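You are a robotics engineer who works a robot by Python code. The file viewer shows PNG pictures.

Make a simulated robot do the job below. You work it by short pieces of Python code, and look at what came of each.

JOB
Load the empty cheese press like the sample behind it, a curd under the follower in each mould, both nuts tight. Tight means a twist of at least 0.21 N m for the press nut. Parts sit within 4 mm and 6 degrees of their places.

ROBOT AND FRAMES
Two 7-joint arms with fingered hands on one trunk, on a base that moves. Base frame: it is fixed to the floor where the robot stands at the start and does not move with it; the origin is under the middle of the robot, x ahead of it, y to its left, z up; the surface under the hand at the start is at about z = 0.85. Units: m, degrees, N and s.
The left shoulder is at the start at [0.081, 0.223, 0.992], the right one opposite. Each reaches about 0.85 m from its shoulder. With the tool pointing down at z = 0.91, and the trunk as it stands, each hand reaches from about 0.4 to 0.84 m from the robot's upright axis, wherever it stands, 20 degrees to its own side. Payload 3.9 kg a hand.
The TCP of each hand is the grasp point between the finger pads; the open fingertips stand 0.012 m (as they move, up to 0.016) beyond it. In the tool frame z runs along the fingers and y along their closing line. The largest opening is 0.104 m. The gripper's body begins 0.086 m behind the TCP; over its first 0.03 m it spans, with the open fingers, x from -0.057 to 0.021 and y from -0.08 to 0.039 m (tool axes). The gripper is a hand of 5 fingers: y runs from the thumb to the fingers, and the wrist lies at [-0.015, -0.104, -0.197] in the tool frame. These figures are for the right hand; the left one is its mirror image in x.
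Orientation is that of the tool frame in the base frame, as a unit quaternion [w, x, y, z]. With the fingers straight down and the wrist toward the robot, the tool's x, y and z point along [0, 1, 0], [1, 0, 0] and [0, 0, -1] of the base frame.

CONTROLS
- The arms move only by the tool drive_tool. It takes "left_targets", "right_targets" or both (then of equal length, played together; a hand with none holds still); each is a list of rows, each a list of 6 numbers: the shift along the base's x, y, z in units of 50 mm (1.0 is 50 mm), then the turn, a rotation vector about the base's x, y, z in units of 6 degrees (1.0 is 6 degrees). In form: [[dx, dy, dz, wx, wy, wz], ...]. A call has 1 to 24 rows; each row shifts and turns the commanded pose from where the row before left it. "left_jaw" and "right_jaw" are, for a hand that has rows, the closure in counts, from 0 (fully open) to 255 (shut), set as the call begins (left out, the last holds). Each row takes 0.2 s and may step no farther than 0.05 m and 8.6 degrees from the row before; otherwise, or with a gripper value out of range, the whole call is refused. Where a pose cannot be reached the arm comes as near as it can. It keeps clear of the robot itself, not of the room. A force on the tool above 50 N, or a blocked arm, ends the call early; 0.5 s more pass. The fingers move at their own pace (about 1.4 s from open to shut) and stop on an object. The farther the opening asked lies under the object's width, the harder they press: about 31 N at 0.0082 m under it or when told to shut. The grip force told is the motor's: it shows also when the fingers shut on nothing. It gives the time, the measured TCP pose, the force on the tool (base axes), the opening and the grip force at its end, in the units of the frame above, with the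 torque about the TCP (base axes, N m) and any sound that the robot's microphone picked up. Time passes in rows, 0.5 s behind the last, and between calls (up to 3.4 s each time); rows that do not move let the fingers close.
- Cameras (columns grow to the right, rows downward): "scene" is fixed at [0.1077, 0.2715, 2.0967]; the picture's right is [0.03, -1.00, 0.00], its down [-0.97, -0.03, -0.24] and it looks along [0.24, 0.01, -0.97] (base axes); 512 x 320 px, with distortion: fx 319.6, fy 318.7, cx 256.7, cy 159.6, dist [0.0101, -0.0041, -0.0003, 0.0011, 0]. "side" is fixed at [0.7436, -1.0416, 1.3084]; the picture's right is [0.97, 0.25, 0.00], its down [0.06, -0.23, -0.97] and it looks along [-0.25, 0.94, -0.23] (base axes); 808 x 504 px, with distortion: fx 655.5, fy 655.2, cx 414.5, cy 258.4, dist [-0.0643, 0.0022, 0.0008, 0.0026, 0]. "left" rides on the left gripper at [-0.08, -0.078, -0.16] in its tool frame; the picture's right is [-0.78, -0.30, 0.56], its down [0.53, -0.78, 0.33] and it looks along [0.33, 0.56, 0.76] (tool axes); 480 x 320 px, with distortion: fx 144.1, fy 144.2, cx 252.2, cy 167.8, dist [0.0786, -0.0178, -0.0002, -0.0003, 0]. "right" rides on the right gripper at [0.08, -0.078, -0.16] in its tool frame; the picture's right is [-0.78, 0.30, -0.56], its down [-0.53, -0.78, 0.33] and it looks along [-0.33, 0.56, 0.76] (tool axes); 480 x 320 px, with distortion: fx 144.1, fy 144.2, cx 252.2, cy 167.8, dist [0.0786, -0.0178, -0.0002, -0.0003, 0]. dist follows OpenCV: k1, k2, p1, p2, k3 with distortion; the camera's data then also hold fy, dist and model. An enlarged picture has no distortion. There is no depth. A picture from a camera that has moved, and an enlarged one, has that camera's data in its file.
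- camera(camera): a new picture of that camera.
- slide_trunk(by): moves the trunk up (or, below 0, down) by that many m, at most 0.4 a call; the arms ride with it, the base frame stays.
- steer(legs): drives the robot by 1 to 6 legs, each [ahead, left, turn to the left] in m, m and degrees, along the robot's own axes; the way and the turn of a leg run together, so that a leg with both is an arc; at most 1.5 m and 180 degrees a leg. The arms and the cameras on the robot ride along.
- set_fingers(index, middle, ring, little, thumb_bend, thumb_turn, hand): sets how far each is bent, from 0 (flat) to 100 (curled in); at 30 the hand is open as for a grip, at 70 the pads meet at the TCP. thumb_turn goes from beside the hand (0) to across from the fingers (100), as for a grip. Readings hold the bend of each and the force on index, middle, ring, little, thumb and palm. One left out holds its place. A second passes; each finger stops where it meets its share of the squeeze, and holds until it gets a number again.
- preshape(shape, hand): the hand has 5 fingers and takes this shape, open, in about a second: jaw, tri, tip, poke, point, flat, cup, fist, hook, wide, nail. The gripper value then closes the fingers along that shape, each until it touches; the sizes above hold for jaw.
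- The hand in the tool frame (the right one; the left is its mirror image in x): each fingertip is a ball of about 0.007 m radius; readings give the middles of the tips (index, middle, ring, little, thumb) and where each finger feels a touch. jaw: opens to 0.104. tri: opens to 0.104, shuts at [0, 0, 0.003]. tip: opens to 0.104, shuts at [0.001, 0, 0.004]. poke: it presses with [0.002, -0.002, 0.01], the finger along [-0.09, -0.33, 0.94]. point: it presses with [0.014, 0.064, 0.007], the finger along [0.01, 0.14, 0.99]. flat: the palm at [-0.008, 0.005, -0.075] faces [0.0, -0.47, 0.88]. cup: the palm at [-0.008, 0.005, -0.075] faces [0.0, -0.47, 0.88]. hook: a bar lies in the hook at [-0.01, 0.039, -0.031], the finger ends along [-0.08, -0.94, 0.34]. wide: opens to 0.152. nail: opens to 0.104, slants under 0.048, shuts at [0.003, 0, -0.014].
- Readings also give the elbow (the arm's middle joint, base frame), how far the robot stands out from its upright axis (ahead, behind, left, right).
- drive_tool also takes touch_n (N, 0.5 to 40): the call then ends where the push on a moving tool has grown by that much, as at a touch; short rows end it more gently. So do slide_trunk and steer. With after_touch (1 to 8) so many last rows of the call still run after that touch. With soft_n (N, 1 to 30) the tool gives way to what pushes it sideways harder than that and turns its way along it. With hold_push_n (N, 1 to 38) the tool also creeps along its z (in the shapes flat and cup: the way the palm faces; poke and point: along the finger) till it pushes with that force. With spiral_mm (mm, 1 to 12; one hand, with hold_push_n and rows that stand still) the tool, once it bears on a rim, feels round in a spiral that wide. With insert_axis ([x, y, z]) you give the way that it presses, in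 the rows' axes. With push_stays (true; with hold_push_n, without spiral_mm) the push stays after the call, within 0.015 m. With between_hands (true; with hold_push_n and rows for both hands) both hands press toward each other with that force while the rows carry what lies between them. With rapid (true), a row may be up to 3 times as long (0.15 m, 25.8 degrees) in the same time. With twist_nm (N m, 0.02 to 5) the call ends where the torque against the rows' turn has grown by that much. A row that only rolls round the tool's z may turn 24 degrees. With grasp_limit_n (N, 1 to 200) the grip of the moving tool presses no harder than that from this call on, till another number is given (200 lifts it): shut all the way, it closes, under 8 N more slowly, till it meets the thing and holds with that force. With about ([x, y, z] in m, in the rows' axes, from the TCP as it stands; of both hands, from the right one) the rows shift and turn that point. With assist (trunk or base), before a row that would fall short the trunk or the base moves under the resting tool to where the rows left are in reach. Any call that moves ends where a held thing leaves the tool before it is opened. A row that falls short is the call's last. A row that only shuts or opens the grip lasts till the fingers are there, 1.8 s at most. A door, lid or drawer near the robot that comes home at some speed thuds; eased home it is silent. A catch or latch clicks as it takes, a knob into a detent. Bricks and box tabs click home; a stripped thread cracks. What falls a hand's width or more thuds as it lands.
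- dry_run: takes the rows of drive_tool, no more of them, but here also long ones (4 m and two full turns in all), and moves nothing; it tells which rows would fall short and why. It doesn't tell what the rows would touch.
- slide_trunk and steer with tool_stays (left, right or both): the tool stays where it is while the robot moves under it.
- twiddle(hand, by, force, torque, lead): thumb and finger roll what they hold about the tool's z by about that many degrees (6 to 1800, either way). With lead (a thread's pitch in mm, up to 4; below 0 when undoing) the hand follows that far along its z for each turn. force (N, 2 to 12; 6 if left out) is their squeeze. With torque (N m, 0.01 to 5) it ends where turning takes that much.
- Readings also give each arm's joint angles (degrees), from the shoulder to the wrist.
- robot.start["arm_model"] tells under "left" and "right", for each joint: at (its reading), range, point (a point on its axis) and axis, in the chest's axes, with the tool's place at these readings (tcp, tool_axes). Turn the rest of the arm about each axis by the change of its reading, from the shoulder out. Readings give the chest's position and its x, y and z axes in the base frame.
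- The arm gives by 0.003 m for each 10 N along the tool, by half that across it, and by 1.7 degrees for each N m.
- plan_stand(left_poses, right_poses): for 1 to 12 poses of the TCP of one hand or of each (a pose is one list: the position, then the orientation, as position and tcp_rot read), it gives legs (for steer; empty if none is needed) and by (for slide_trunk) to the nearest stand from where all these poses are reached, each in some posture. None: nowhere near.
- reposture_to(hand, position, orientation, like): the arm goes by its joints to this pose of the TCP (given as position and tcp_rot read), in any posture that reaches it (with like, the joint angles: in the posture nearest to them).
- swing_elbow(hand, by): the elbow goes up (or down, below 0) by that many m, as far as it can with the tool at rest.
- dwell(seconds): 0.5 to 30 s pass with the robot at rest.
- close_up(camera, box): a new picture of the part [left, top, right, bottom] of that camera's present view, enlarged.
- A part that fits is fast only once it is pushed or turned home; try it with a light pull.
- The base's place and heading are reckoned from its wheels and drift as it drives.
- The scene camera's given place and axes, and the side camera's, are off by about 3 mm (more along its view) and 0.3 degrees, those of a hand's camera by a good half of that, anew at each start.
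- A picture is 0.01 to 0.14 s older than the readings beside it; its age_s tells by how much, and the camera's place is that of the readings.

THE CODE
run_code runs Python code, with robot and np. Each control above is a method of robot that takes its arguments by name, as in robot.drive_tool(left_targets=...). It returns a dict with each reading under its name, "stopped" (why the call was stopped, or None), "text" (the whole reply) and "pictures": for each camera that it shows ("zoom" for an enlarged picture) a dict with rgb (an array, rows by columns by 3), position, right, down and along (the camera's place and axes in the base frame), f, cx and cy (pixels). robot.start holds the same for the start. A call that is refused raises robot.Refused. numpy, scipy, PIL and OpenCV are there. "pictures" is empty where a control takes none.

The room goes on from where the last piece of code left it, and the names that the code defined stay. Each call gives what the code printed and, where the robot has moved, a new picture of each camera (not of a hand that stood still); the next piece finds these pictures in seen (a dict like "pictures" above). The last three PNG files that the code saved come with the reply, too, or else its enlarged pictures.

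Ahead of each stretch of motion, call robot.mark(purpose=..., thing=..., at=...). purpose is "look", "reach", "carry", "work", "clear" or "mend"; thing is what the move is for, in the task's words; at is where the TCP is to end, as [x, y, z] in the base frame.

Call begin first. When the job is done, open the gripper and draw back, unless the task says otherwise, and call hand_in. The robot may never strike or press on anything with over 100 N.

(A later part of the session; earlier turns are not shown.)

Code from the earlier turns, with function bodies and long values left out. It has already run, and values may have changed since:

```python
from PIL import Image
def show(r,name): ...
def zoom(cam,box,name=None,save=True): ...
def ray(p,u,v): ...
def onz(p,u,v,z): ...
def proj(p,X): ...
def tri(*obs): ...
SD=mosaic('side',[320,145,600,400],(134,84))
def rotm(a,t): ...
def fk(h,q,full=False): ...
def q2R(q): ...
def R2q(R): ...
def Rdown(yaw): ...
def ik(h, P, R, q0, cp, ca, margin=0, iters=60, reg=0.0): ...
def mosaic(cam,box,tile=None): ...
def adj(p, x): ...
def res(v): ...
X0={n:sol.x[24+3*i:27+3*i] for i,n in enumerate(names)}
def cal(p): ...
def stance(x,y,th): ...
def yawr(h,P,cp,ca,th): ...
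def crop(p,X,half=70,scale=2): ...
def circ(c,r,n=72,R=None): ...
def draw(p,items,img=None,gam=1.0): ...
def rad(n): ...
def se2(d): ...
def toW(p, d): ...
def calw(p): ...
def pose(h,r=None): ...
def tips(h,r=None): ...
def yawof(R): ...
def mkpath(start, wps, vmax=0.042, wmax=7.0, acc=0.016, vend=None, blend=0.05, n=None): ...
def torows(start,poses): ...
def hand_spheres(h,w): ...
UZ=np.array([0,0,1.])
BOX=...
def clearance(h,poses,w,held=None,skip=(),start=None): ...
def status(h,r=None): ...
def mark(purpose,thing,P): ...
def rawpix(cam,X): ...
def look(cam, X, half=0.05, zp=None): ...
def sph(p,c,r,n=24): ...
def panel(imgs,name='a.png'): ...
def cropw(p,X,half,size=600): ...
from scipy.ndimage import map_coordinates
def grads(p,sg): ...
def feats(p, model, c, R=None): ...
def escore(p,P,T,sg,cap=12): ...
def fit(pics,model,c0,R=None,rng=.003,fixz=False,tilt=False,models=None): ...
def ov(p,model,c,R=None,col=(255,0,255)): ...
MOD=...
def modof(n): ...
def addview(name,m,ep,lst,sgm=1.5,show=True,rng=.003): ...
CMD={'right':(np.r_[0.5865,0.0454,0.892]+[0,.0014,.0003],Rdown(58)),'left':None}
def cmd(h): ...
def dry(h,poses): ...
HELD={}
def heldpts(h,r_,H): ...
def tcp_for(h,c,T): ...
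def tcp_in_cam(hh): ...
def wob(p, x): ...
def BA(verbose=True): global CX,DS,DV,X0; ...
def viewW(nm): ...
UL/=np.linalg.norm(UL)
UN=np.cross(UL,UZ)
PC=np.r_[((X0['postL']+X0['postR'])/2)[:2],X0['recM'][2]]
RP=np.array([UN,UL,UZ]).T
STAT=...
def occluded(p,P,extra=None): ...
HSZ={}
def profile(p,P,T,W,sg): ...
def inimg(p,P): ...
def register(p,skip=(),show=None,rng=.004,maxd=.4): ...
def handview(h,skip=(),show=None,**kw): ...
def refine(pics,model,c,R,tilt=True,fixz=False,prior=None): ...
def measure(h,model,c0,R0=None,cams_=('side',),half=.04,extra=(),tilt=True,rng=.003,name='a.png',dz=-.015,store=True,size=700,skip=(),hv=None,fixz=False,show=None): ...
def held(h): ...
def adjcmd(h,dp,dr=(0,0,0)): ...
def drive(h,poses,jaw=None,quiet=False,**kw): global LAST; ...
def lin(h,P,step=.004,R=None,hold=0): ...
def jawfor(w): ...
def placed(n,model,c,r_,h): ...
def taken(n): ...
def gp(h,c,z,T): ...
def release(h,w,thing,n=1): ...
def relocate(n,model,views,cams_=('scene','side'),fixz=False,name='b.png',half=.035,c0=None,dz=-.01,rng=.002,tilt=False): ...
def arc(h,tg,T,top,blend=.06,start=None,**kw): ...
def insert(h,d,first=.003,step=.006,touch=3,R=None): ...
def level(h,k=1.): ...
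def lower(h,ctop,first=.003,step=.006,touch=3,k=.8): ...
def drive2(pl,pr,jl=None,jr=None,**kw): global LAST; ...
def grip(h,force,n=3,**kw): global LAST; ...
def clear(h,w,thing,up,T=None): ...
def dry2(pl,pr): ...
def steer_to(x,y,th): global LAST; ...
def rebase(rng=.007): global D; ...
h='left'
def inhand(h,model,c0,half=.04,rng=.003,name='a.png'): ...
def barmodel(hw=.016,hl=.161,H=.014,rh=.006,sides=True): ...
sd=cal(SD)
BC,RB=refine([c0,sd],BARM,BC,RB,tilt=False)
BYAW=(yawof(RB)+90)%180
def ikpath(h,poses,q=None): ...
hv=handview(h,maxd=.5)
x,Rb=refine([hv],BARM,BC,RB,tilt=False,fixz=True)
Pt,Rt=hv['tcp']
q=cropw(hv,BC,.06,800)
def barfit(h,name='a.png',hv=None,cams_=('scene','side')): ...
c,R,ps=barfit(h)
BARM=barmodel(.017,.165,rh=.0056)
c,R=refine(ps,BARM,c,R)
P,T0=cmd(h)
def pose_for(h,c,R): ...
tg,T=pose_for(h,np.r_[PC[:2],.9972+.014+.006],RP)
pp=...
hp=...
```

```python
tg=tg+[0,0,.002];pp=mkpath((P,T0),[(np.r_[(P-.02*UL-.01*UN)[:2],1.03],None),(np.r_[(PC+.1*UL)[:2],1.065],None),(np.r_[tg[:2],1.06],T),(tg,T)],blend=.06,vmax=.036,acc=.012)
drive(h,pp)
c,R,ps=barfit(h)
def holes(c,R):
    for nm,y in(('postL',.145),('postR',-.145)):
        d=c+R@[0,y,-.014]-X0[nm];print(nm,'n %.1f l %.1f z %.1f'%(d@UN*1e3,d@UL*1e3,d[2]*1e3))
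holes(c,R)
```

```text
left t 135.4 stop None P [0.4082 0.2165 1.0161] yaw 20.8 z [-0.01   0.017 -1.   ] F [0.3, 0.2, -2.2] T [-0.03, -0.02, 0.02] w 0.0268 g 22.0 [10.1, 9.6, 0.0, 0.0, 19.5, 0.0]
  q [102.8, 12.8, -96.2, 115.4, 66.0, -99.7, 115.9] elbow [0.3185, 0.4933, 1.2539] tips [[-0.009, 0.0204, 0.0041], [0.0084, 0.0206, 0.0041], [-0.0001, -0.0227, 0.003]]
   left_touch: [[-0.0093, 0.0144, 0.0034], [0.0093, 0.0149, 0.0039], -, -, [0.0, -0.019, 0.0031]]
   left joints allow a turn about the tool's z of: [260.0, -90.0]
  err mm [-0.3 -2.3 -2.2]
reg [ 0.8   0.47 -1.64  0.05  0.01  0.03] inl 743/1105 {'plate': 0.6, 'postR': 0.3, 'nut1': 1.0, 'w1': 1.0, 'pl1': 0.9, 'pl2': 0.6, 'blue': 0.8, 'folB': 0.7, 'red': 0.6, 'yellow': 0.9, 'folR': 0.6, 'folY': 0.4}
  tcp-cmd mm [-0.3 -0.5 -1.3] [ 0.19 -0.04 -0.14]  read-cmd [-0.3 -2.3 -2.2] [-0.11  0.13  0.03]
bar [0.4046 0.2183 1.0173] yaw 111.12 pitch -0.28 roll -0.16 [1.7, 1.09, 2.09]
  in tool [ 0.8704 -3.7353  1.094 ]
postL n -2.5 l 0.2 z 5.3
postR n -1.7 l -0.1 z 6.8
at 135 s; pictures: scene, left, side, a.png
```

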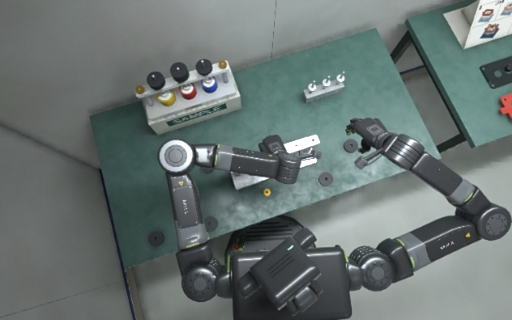

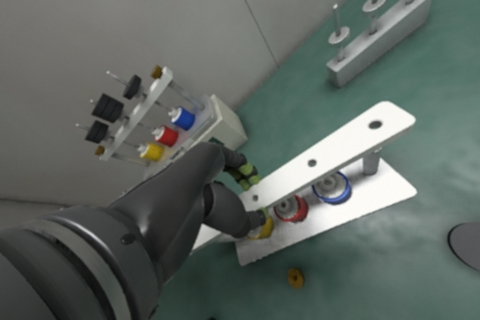

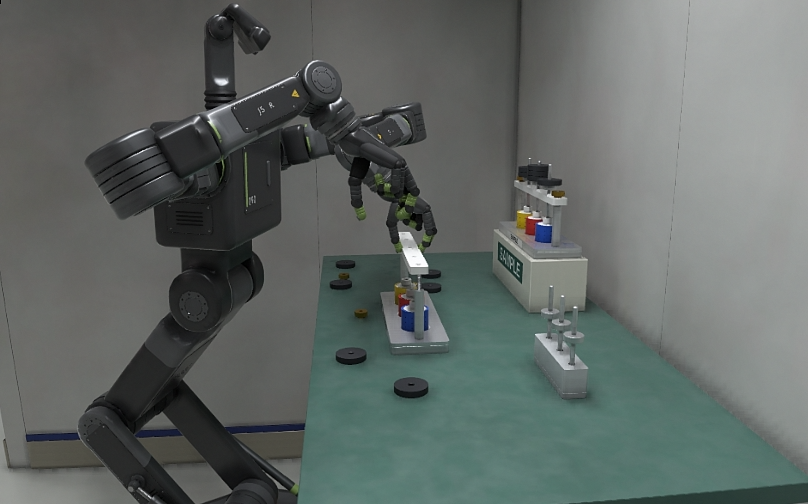

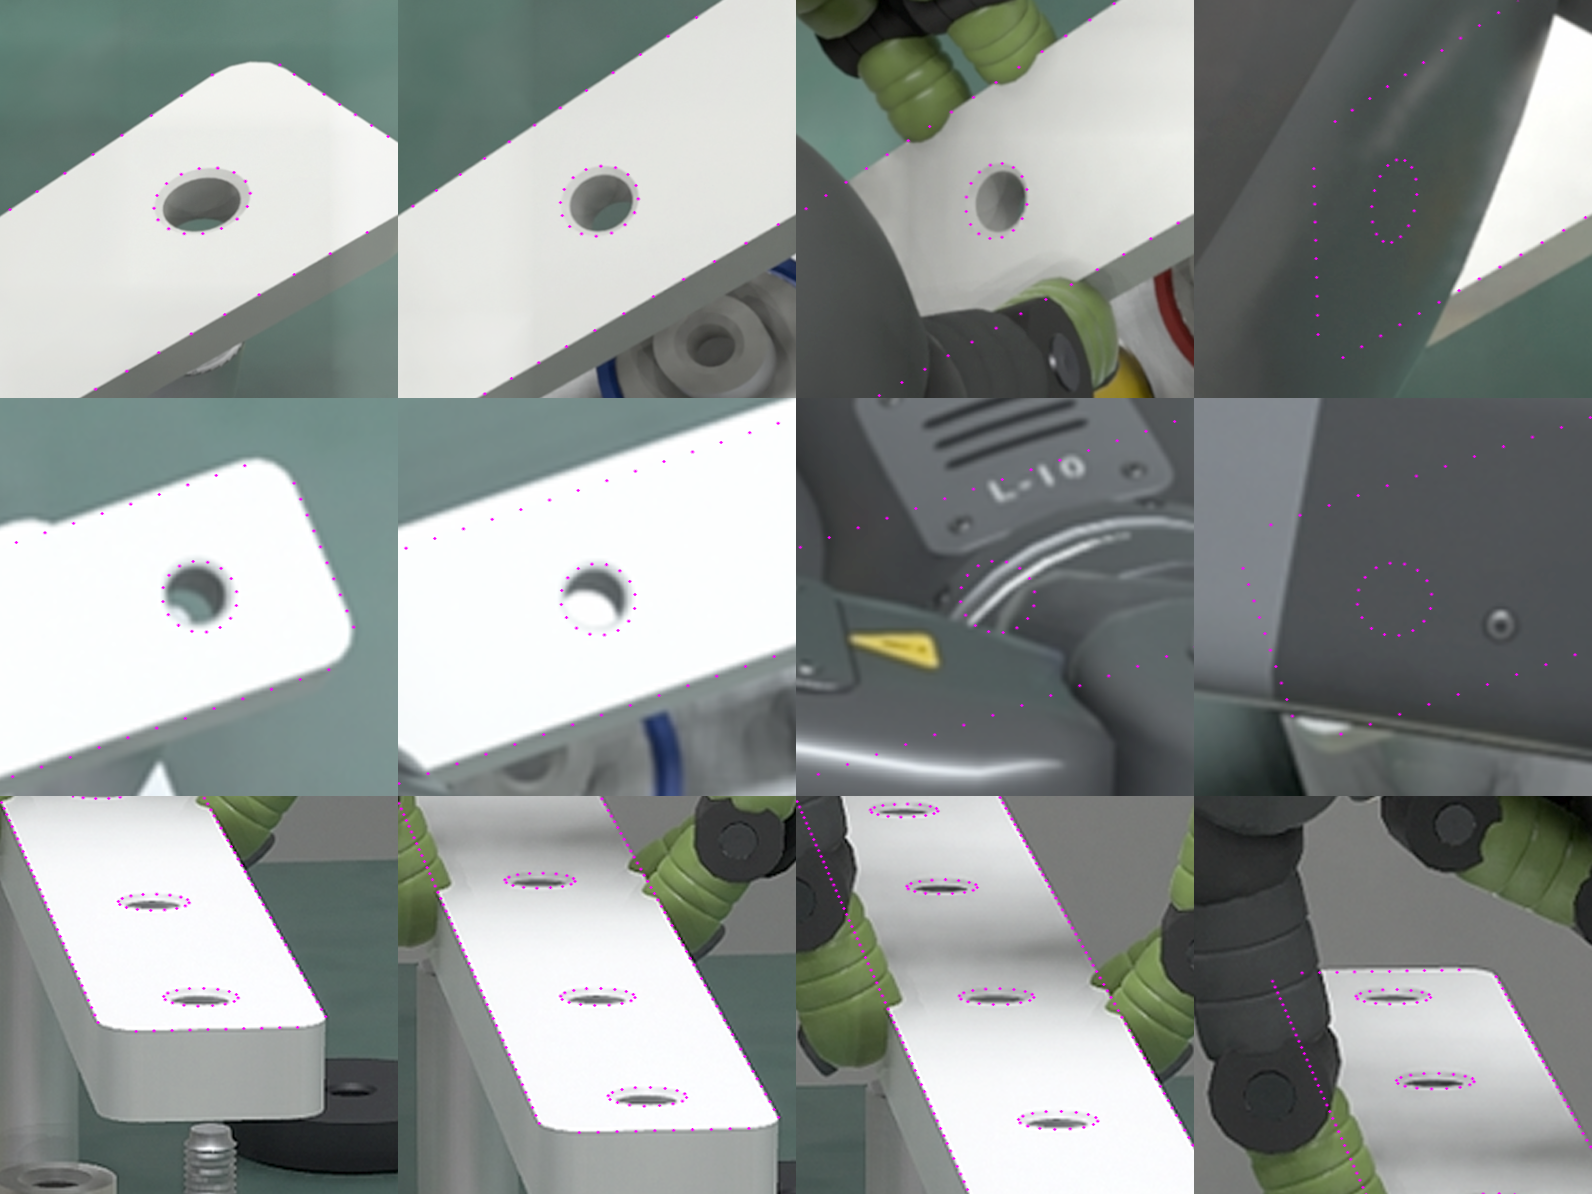

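```python
tg,T=pose_for(h,np.r_[PC[:2],.9828],RP)
insert(h,tg-cmd(h)[0],first=.002,step=.0045,touch=4,R=T)
c,R,ps=barfit(h);holes(c,R)
```

```text
left t 137.6 stop None P [0.4092 0.2185 0.9824] yaw 20.6 z [-0.011  0.027 -1.   ] F [-0.9, -1.3, 0.1] T [-0.02, -0.01, 0.03] w 0.0258 g 21.9 [10.2, 10.6, 0.0, 0.0, 20.9, 0.0]
  q [99.4, 12.3, -99.6, 115.2, 61.6, -98.4, 117.4] elbow [0.3203, 0.4903, 1.2331] tips [[-0.0083, 0.0198, 0.0039], [0.0083, 0.0203, 0.0049], [-0.0007, -0.0229, 0.0017]]
   left_touch: [[-0.0082, 0.0155, 0.0048], [0.0086, 0.0162, 0.0041], -, -, [-0.0006, -0.0186, 0.0034]]
   left joints allow a turn about the tool's z of: [260.0, -70.0]
  err mm [-1.2 -0.9 -1.5]
reg [-0.5   0.15 -0.6  -0.03  0.04  0.05] inl 559/903 {'plate': 0.6, 'postR': 0.5, 'nut1': 1.0, 'w1': 1.0, 'pl1': 0.8, 'blue': 0.7, 'folB': 0.5, 'red': 0.5, 'yellow': 0.9, 'folR': 0.4}
  tcp-cmd mm [-0.8  0.7 -0.4] [0.26 0.01 0.01]  read-cmd [-1.2 -0.9 -1.5] [0.14 0.2  0.03]
bar [0.4074 0.219  0.9829] yaw 111.18 pitch 0.43 roll -0.07 [1.57, 1.15, 1.83]
  in tool [ 0.7241 -2.9565  1.0175]
postL n 0.2 l 0.1 z -27.2
postR n 1.3 l -0.2 z -29.3
at 138 s; pictures: scene, left, side, a.png
```

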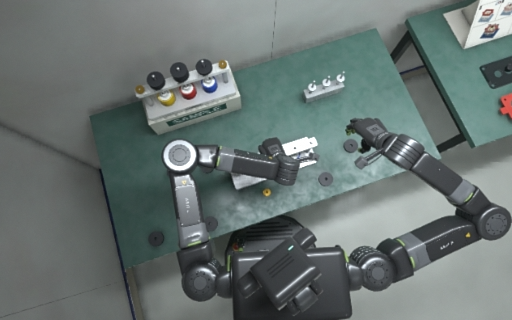

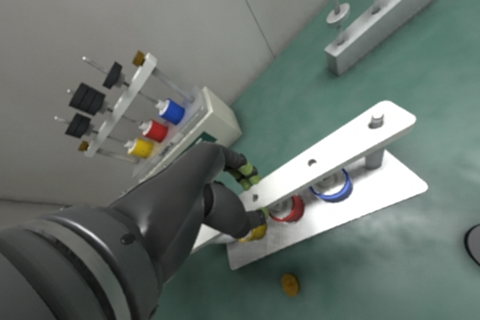

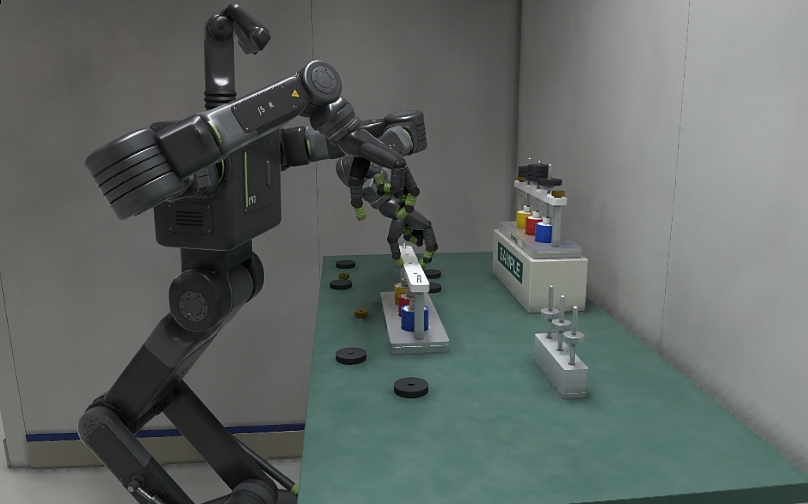

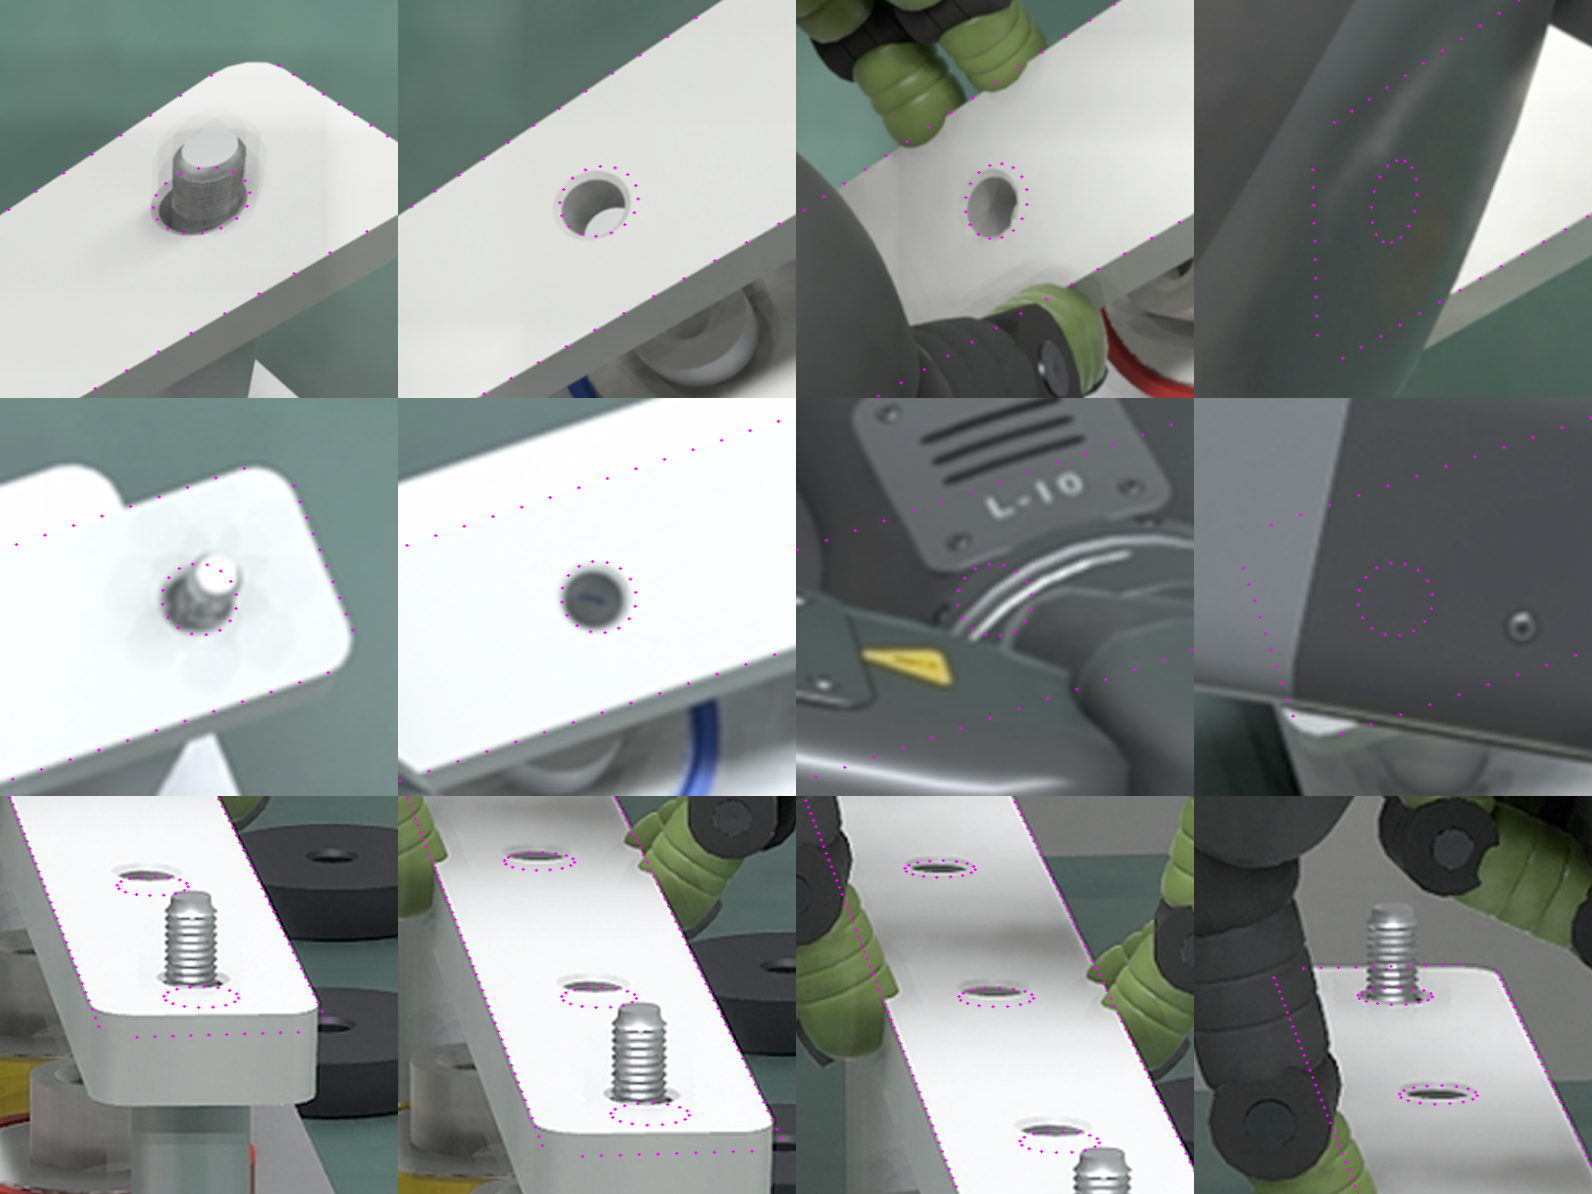

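```python
release(h,.05,'cross bar');HELD.pop(h,None)
BARPOSE=(np.r_[PC[:2],.9834],RP.copy());STAT['bar']=(BARM,*BARPOSE);BOX['bar']=(PC,.017,.165,.9834)
P,T0=cmd(h);tg=np.array([.30,.59,1.05]);pp=mkpath((P,T0),[(np.r_[P[:2],1.05],Rdown(19)),(tg,Rdown(-20))],blend=.05)
print(clearance(h,pp[1:],.032));dry(h,pp)
mark('reach','left nut',np.r_[X0['nut2'][:2],.865]);drive(h,pp)
steer_to(-.02,.03,21)
```

```text
opened 0.0489 [0.0, 0.1, 0.1, 0.0, 0.0, 0.0] [0.3, 0.2, 1.0] []
[('bar', (0.0308, 0, 0)), ('postL', (0.0407, 3, 0)), ('postLsh', (0.0672, 3, 0)), ('folR', (0.087, 0, 0))]
dry 14 every row is in reach
left t 143.3 stop None P [0.2991 0.5908 1.0492] yaw -19.8 z [ 0.003 -0.005 -1.   ] F [0.2, -0.1, -0.5] T [0.01, 0.03, -0.02] w 0.0489 g 0.1 [0.1, 0.0, 0.0, 0.0, 0.1, 0.0]
  q [105.7, 103.0, -89.6, 128.6, 95.8, -65.8, 1.4] elbow [-0.074, 0.7282, 1.1716] tips [[-0.0081, 0.0314, 0.0044], [0.0086, 0.0315, 0.0031], [0.0003, -0.0335, 0.0029]]
   left joints allow a turn about the tool's z of: [190.0, -150.0]
  err mm [-0.9  0.8 -0.8]
leg [-0.0632059485662972, -0.1451163809089387, 15.870579089819229]
None [-0.0225, 0.0403, 20.8] [-0.0421, 0.0275, 1.1895]
left read-cmd [ 2.9 -5.9 -0.6] -0.45
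right read-cmd [ 0.1 -8.4 -0.8] -0.14
at 145 s; pictures: scene, right, left, side
```

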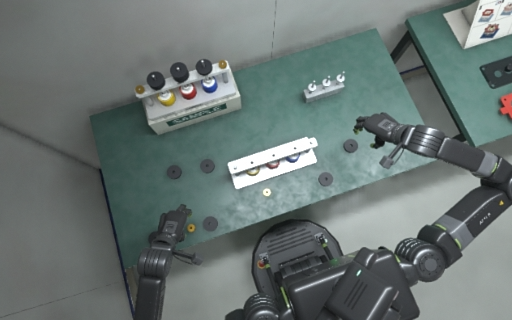

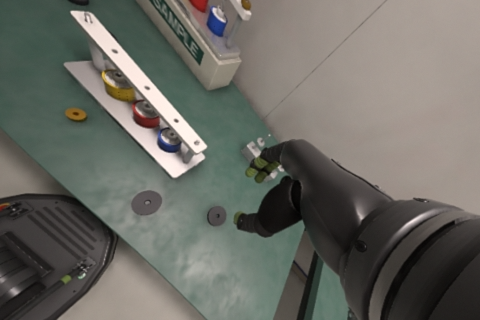

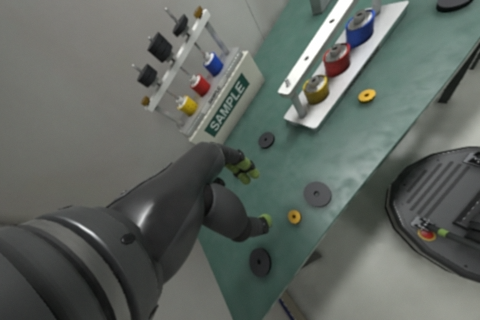

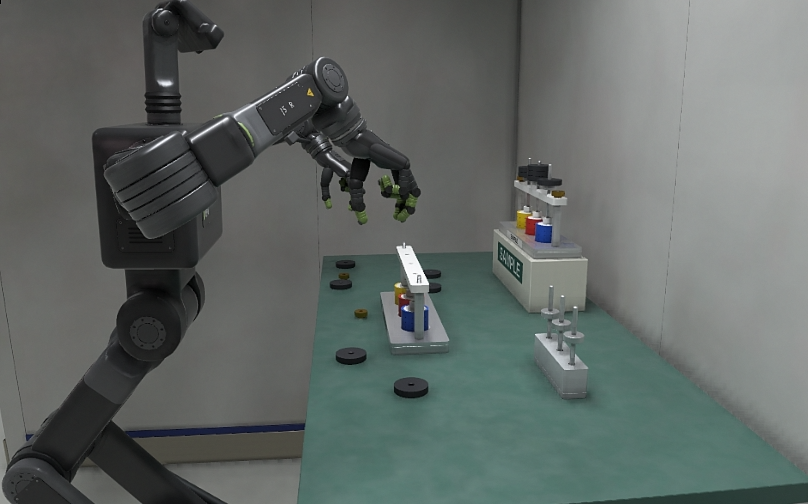

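```python
LAST=robot.preshape(shape='tip',hand='left');LAST=robot.preshape(shape='tip',hand='right')
print(LAST['robot x, y, heading'],LAST['chest position'])
for h in('left','right'):
    print(LAST[h+'_fingertips'],LAST[h+'_bend']);CMD[h]=(pose(h)[0],Rdown(yawof(pose(h)[1])))
def occluded(p,P,extra=None,_old=occluded):
    occ=_old(p,P)
    if 'bar' in STAT:
        m,c,R=STAT['bar'];o=R.T@(p['position']-c);Q=(P-c)@R
        for z in(-.001,-.007,-.0135):
            t=(z-o[2])/(Q[:,2]-o[2]);X=o+(Q-o)*t[:,None];occ|=(t>0)&(t<.995)&(np.abs(X[:,0])<.019)&(np.abs(X[:,1])<.167)
    return occ
V=rebase()
c,R=refine([V['left'],V['right'],look('scene',BARPOSE[0],.18),look('side',BARPOSE[0],.07)],BARM,*BARPOSE);BARPOSE=(c,R);STAT['bar']=(BARM,c,R)
print(c,yawof(R),np.degrees(R[2,:2]));holes(c,R)
s=look('side',X0['postR']-[0,0,.015],.03);q=cropw(s,X0['postR']-[0,0,.015],.03,800);s2=look('side',X0['postL']-[0,0,.015],.03);q2=cropw(s2,X0['postL']-[0,0,.015],.03,800)
panel([draw(q,[ov(q,BARM,c,R)]),draw(q2,[ov(q2,BARM,c,R)])])
# thread pitch from the start picture
zs=np.arange(.972,.992,.00005);pr_=proj(sd,np.c_[0*zs+X0['postR'][0],0*zs+X0['postR'][1],zs]-.004*UL)
g=map_coordinates(SD['rgb'].mean(2),[pr_[:,1],pr_[:,0]],order=1);g-=g.mean();per=np.arange(.8,2.6,.01)*1e-3
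print('pitch',per[np.argmax([abs((g*np.exp(2j*np.pi*zs/p_)).sum()) for p_ in per])])
```

```text
[-0.0225, 0.0404, 20.8] [-0.0413, 0.0291, 1.1899]
[[-0.0011, 0.0582, 0.0019], [0.0102, -0.0037, -0.0468], [0.0246, -0.0072, -0.056], [0.0364, -0.0078, -0.0612], [-0.0005, -0.0595, 0.0011]] [30.0, 93.0, 95.0, 96.0, 34.0, 97.0]
[[0.0003, 0.0588, 0.0019], [-0.0107, -0.0038, -0.0426], [-0.0249, -0.007, -0.0551], [-0.0365, -0.0078, -0.0628], [0.0001, -0.059, 0.0017]] [30.0, 90.0, 95.0, 96.0, 33.0, 97.0]
reg [-1.7  -0.44 -0.59  0.08 -0.09  0.32] inl 1164/1364 {'plate': 0.9, 'postL': 0.8, 'nut1': 1.0, 'nut2': 0.9, 'w3': 0.9, 'w4': 0.6, 'w5': 0.8, 'w6': 0.9, 'blue': 1.0, 'folB': 0.8, 'red': 0.9, 'yellow': 0.9, 'folR': 0.8, 'folY': 0.7, 'bar': 0.8}
  tcp-cmd mm [-1.9 -0.8  1. ] [-0.1  -0.29  0.23]  read-cmd [0. 0. 0.] [-0.24  0.09  0.  ]
reg [ 0.02  1.18 -0.44  0.02  0.03  0.36] inl 1014/1312 {'plate': 1.0, 'postL': 0.7, 'postR': 0.7, 'nut1': 0.9, 'w1': 0.8, 'w2': 0.9, 'pl1': 0.8, 'pl3': 0.1, 'blue': 0.8, 'folB': 0.7, 'red': 1.0, 'yellow': 1.0, 'folR': 0.8, 'folY': 0.4, 'bar': 0.8}
  tcp-cmd mm [1.2 0.3 0.2] [-0.18 -0.35  0.39]  read-cmd [0. 0. 0.] [-0.24 -0.52 -0.  ]
D [ 1.1385  0.0566 -0.0294] -> [ 0.6459  1.6331 -0.3432]
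left read-cmd [-0.3  0.  -1. ] -0.0
right read-cmd [-0.3  0.5 -0.2] 0.0
[0.4063 0.2196 0.9834] 110.93446205608049 [ 0.4412 -0.0203]
postL n 0.2 l 1.0 z -27.8
postR n 0.1 l 0.7 z -27.7
pitch 0.0012500000000000005
at 147 s; pictures: scene, right, left, side, a.png
```

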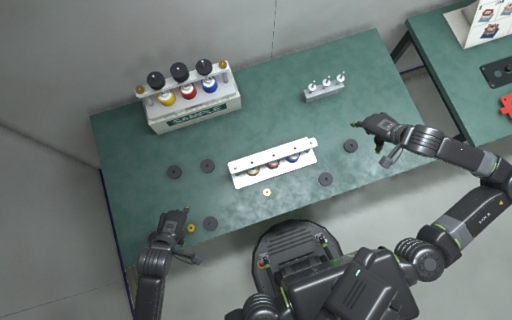

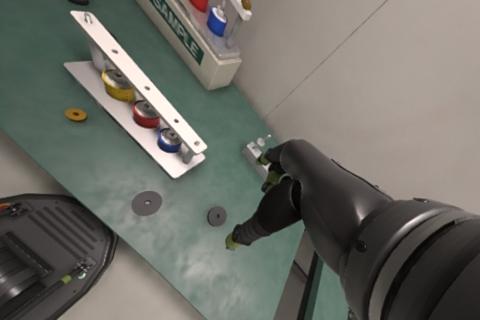

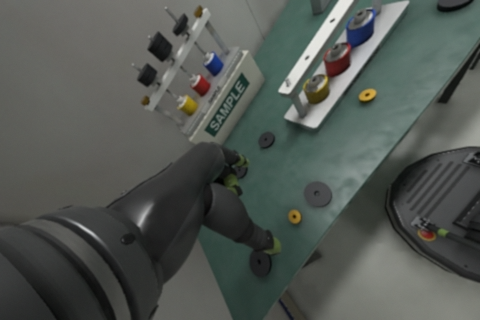

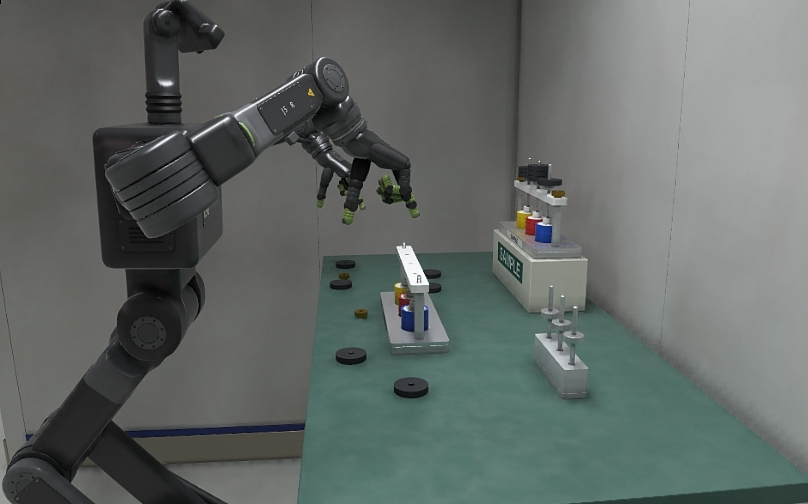

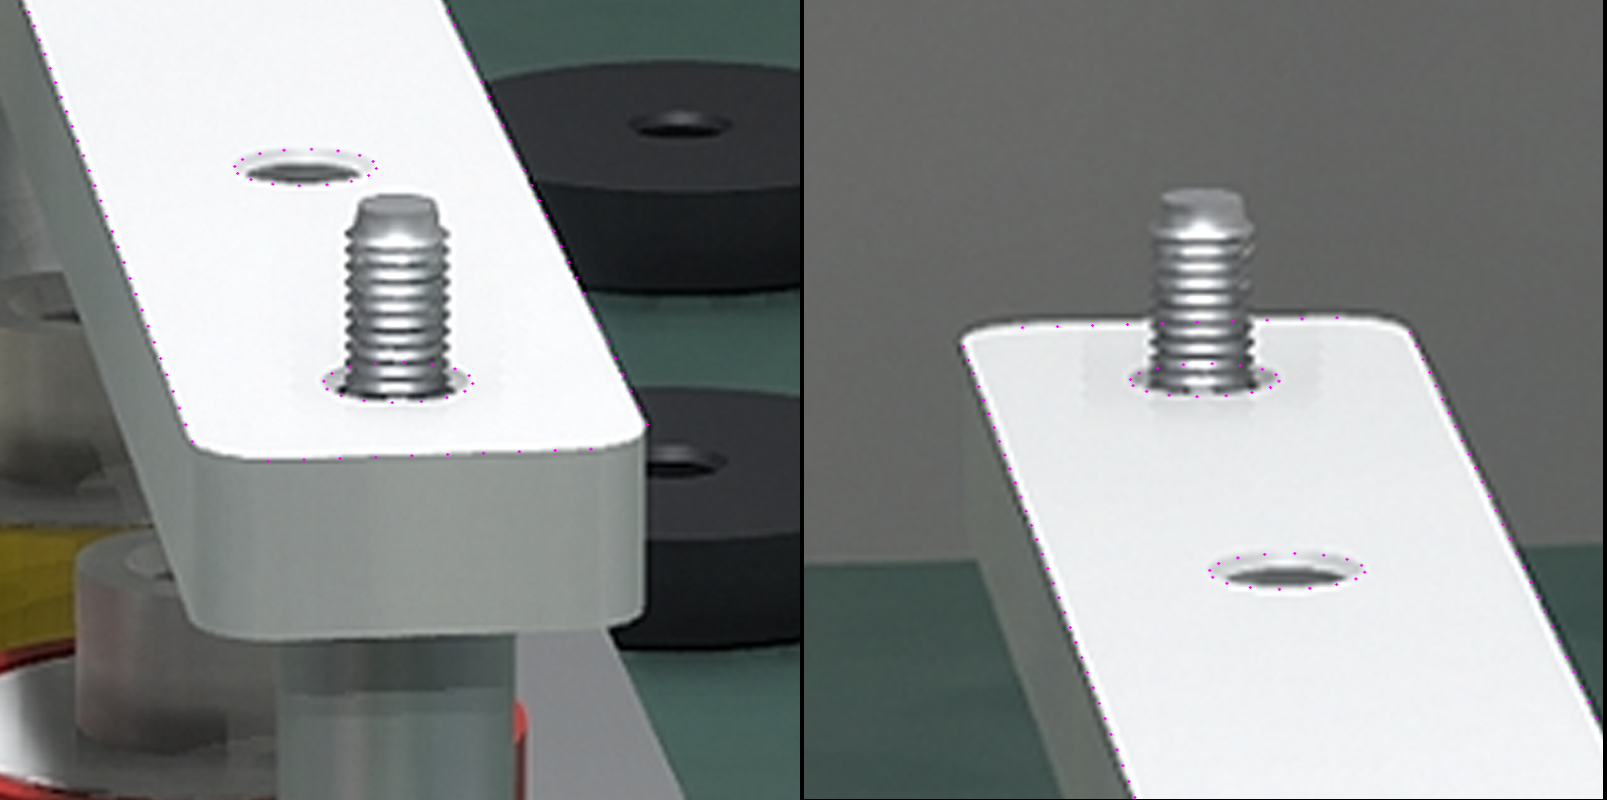

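```python
adjcmd('right',(0,0,0),(-.2,-.4,0));adjcmd('left',(0,0,-.4),(-.15,-.1,0))
YO={'right':-.001,'left':-.001}
Tr=Rdown(58);tgr=gp('right',X0['nut1'],.8655,Tr);P,T0=cmd('right')
pr=mkpath((P,T0),[(np.r_[(tgr-.03*UN-.03*UL)[:2],1.05],Tr),(tgr+[0,0,.06],Tr),(tgr,Tr)],blend=.07)
Tl=Rdown(-8);tgl=gp('left',X0['nut2'],.8655,Tl)
pl=mkpath(cmd('left'),[(tgl+[0,0,.08],Tl),(tgl,Tl)],n=len(pr))
print(clearance('right',pr,.032,skip=('nut1','table')));print(clearance('left',pl,.032,skip=('nut2','table')));dry2(pl,pr)
```

```text
[('base', (0.0065, 14, 10)), ('yellow', (0.0286, 14, 11)), ('bar', (0.0305, 14, 19)), ('red', (0.0333, 13, 16))]
[('w6', (0.0222, 13, 5)), ('w5', (0.0765, 14, 17)), ('w4', (0.1554, 14, 10)), ('w3', (0.1701, 14, 6))]
dry 16 every row is in reach
at 147 s; pictures: scene, side
```

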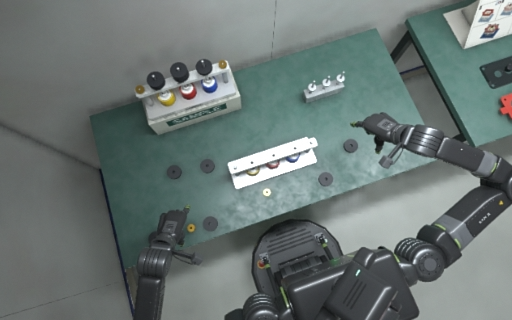

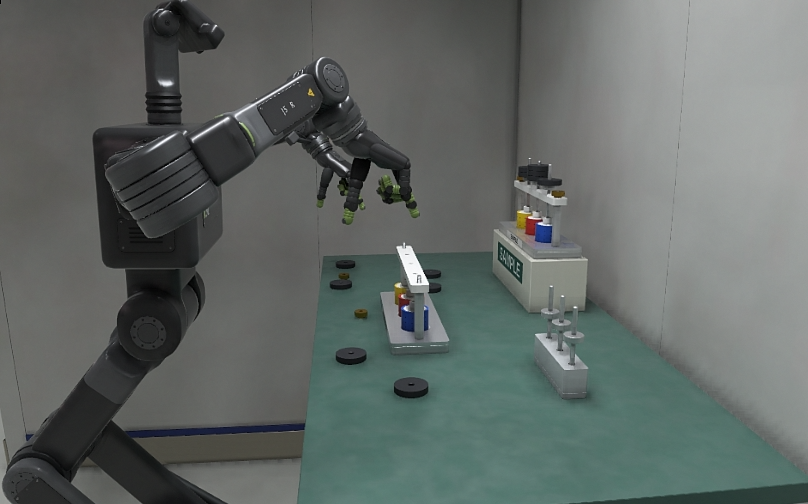

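```python
tgr[2]=.8672;tgl[2]=.8672;P,T0=cmd('right')
pr=mkpath((P,T0),[(np.r_[(tgr-.03*UN-.03*UL)[:2],1.05],Tr),(tgr+[0,0,.06],Tr),(tgr,Tr)],blend=.07)
pl=mkpath(cmd('left'),[(tgl+[0,0,.08],Tl),(tgl,Tl)],n=len(pr))
mark('reach','the two nuts',tgr);drive2(pl,pr,jawfor(.045),jawfor(.045))
ims=[];HV={}
for h,n in(('left','nut2'),('right','nut1')):
    hv=handview(h);HV[h]=hv;Pt,Rt=hv['tcp'];print(h,'nut in tool',Rt.T@(X0[n]-Pt)*1000)
    tp=Pt+np.array(LAST[h+'_fingertips'])[[0,4]]@Rt.T
    for p in(hv,look('side',X0[n],.045)):
        q=cropw(p,X0[n],.04,500);ims.append(draw(q,[ov(q,MOD['nut'],X0[n])]+[(sph(q,t,.007),(255,0,0)) for t in tp],gam=.7))
panel(ims)
```

```text
left t 151.2 stop None P [0.1445 0.5171 0.8696] yaw -8.0 z [-0.002 -0.001 -1.   ] F [0.6, 0.6, -0.3] T [0.04, 0.01, -0.01] w 0.0432 g 0.1 [0.0, 0.1, 0.0, 0.0, 0.1, 0.1]
  q [92.2, 99.9, -115.4, 121.5, 81.7, -32.4, -8.6] elbow [-0.2326, 0.5432, 1.1786] tips [[-0.0012, 0.0291, 0.0046], [0.0102, -0.0037, -0.0468], [0.0005, -0.0302, 0.0028]]
   left joints allow a turn about the tool's z of: [190.0, 0.0]
   right joints allow a turn about the tool's z of: [110.0, -40.0]
  err mm [-0.8 -0.4  2.4]
right t 151.2 stop None P [0.2907 0.2357 0.864 ] yaw 58.1 z [ 0.002 -0.001 -1.   ] F [0.4, 1.0, 0.2] T [0.0, 0.02, 0.02] w 0.0439 g 0.0 [0.0, 0.1, 0.0, 0.0, 0.0, 0.0]
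  q [78.9, 16.6, -102.2, 115.1, 36.1, -67.7, 74.2] elbow [0.3926, -0.123, 1.1124] tips [[0.0002, 0.0289, 0.0042], [-0.0083, -0.0043, -0.0463], [-0.0005, -0.0299, 0.0028]]
   left joints allow a turn about the tool's z of: [190.0, 0.0]
   right joints allow a turn about the tool's z of: [110.0, -40.0]
  err mm [ 0.6 -1.5 -3.2]
reg [ 0.93  0.91 -2.02  0.04 -0.01  0.11] inl 455/509 {'plate': 0.9, 'postL': 0.8, 'nut2': 1.0, 'w3': 0.9, 'w4': 1.0, 'w5': 0.9, 'w6': 0.8}
  tcp-cmd mm [ 0.5 -0.6  1.5] [ 0.14 -0.21 -0.12]  read-cmd [-0.8 -0.4  2.4] [-0.08  0.09 -0.01]
left nut in tool [ 0.4672 -1.5848  3.1377]
reg [ 0.23  0.64 -0.69  0.03 -0.03 -0.12] inl 372/422 {'plate': 0.9, 'postL': 0.7, 'nut1': 1.0, 'w3': 1.0, 'w6': 0.8, 'bar': 0.9}
  tcp-cmd mm [ 1.5 -2.4 -2.2] [-0.02 -0.01  0.02]  read-cmd [ 0.6 -1.5 -3.2] [-0.03 -0.11  0.07]
right nut in tool [ 2.5328  0.1974 -0.6533]
at 151 s; pictures: scene, right, left, side
```

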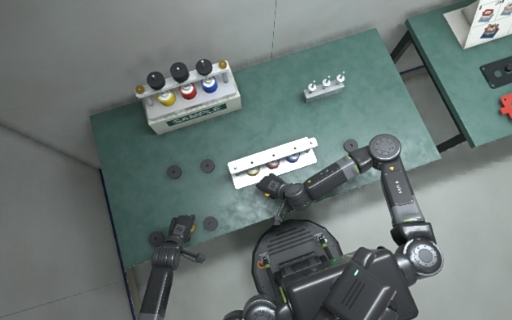

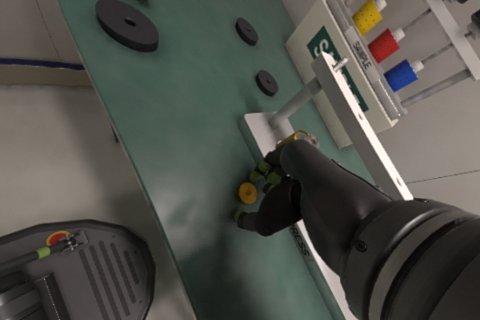

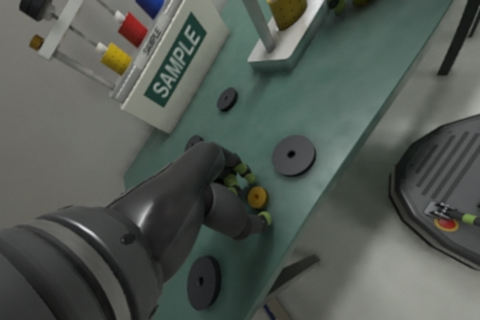

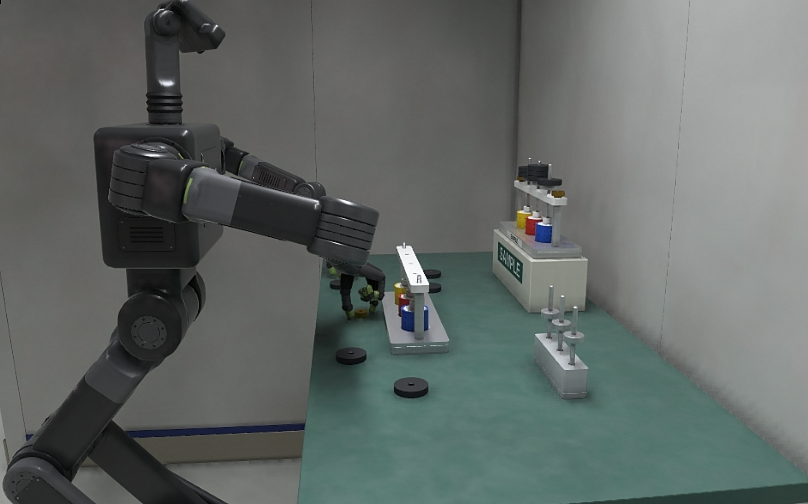

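View /workdir/runs/start0/a.png

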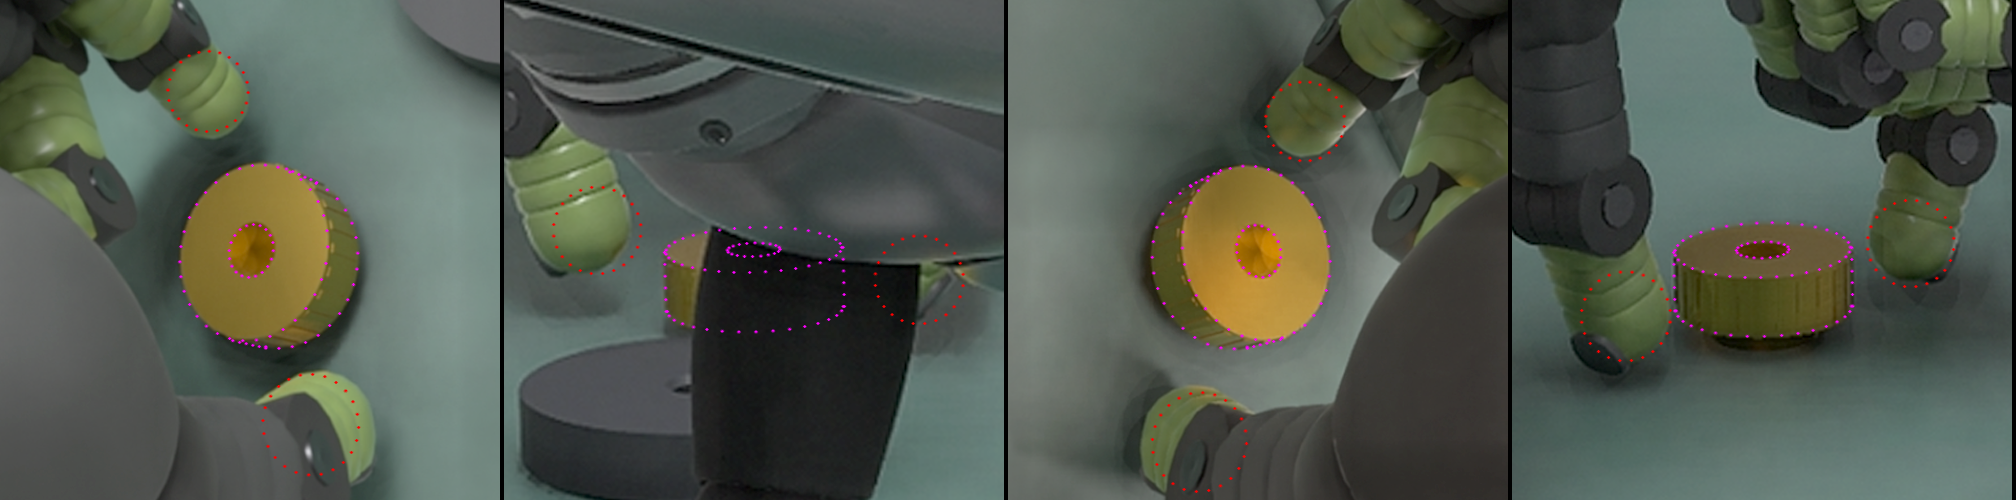

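```python
tgt={}
for h,n,want in(('left','nut2',[-.0003,-.0008,-.0008]),('right','nut1',[.0002,-.0006,-.0008])):
    Pt,Rt=HV[h]['tcp'];CMD[h]=(Pt.copy(),cmd(h)[1]);tgt[h]=[(X0[n]-cmd(h)[1]@np.array(want),cmd(h)[1])]
drive2(tgt['left'],tgt['right'])
drive2([cmd('left')]*2,[cmd('right')]*2,255,255,grasp_limit_n=9)
for h,n in(('left','nut2'),('right','nut1')):taken(n);HSZ[h]=(.014,.014)
c,R,ps=measure('right',MOD['nut'],X0['nut1'],half=.03,dz=-.005,name='a.png',size=600)
c2,R2,ps2=measure('left',MOD['nut'],X0['nut2'],half=.03,dz=-.005,name='b.png',cams_=(),size=600)
```

```text
left t 151.8 stop None P [0.1434 0.5175 0.8639] yaw -8.0 z [-0.002 -0.001 -1.   ] F [-0.1, -0.2, 0.4] T [0.02, -0.02, -0.04] w 0.0432 g 0.1 [0.0, 0.0, 0.0, 0.0, 0.1, 0.0]
  q [91.7, 99.6, -115.9, 121.0, 81.5, -31.4, -8.8] elbow [-0.2317, 0.5425, 1.1783] tips [[-0.0012, 0.0291, 0.0046], [0.0102, -0.0037, -0.0468], [0.0005, -0.0302, 0.0028]]
   left joints allow a turn about the tool's z of: [180.0, 0.0]
   right joints allow a turn about the tool's z of: [110.0, -40.0]
  err mm [-1.7 -0.4 -0.9]
right t 151.8 stop None P [0.2906 0.237  0.8629] yaw 58.1 z [ 0.001 -0.002 -1.   ] F [0.1, 0.4, 0.2] T [-0.01, 0.03, -0.03] w 0.0439 g 0.1 [0.0, 0.0, 0.0, 0.0, 0.0, 0.0]
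  q [78.8, 16.2, -102.1, 114.9, 36.1, -67.9, 74.3] elbow [0.3904, -0.122, 1.1121] tips [[0.0002, 0.0289, 0.0042], [-0.0083, -0.0043, -0.0463], [-0.0005, -0.0299, 0.0028]]
   left joints allow a turn about the tool's z of: [180.0, 0.0]
   right joints allow a turn about the tool's z of: [110.0, -40.0]
  err mm [ 0.5  0.2 -1.9]
left t 153.7 stop None P [0.1436 0.5174 0.864 ] yaw -8.0 z [-0.002 -0.001 -1.   ] F [1.1, 0.7, -0.1] T [0.0, -0.02, -0.01] w 0.0233 g 9.0 [8.8, 0.0, 0.0, 0.1, 8.9, 0.0]
  q [91.7, 99.6, -115.9, 121.0, 81.5, -31.4, -8.7] elbow [-0.2317, 0.5425, 1.1783] tips [[0.0, 0.0171, 0.0044], [0.0084, -0.0033, -0.054], [0.0005, -0.0195, 0.0029]]
   left_mean force: [-0.08, 0.22, 0.18]
   left_touch: [[0.0001, 0.0129, 0.0039], -, -, -, [0.001, -0.0137, 0.0023]]
   right_mean force: [0.08, 0.02, 0.0]
   right_touch: [[0.0, 0.012, 0.004], -, -, -, [0.0002, -0.0153, 0.0031]]
   left joints allow a turn about the tool's z of: [180.0, 0.0]
   right joints allow a turn about the tool's z of: [110.0, -40.0]
  err mm [-1.5 -0.5 -0.8]
right t 153.7 stop None P [0.2904 0.2369 0.8629] yaw 58.1 z [ 0.001 -0.002 -1.   ] F [-0.3, 0.8, 0.4] T [-0.01, 0.06, 0.0] w 0.023 g 8.7 [8.3, 0.0, 0.0, 0.0, 8.2, 0.0]
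  q [78.8, 16.2, -102.1, 115.0, 36.1, -68.0, 74.3] elbow [0.3904, -0.122, 1.1121] tips [[0.0001, 0.0164, 0.0036], [-0.009, -0.0038, -0.0547], [0.0009, -0.0206, 0.0034]]
   left_mean force: [-0.08, 0.22, 0.18]
   left_touch: [[0.0001, 0.0129, 0.0039], -, -, -, [0.001, -0.0137, 0.0023]]
   right_mean force: [0.08, 0.02, 0.0]
   right_touch: [[0.0, 0.012, 0.004], -, -, -, [0.0002, -0.0153, 0.0031]]
   left joints allow a turn about the tool's z of: [180.0, 0.0]
   right joints allow a turn about the tool's z of: [110.0, -40.0]
  err mm [ 0.3  0.1 -1.9]
reg [-0.79  0.21 -0.06  0.07 -0.12 -0.08] inl 312/360 {'plate': 0.9, 'postL': 0.7, 'w3': 1.0, 'w6': 0.8, 'bar': 1.0}
  tcp-cmd mm [-0.4 -0.1  0.4] [-0.05 -0.05 -0.03]  read-cmd [ 0.3  0.1 -1.9] [-0.14 -0.08  0.07]
fit [0.2887 0.2357 0.8658] d mm [-1.  -0.7  0.2] axis deg [ 1.1 -0.2] scores [2.02, 1.52]
  in tool [ 0.7 -1.7 -1. ]
reg [ 1.94 -0.61 -0.29  0.23 -0.13 -0.01] inl 380/427 {'plate': 1.0, 'postL': 0.9, 'w3': 0.9, 'w5': 0.9, 'w6': 0.8}
  tcp-cmd mm [ 0.1 -0.5 -0.5] [ 0.24 -0.24 -0.05]  read-cmd [-1.5 -0.5 -0.8] [-0.08  0.09 -0.01]
fit [0.1428 0.5176 0.8657] d mm [-1.4 -0.2  0.2] axis deg [0.4 0.7] scores [1.83]
  in tool [-0.7 -2.2 -1. ]
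at 154 s; pictures: scene, right, left, side, a.png, b.png
```

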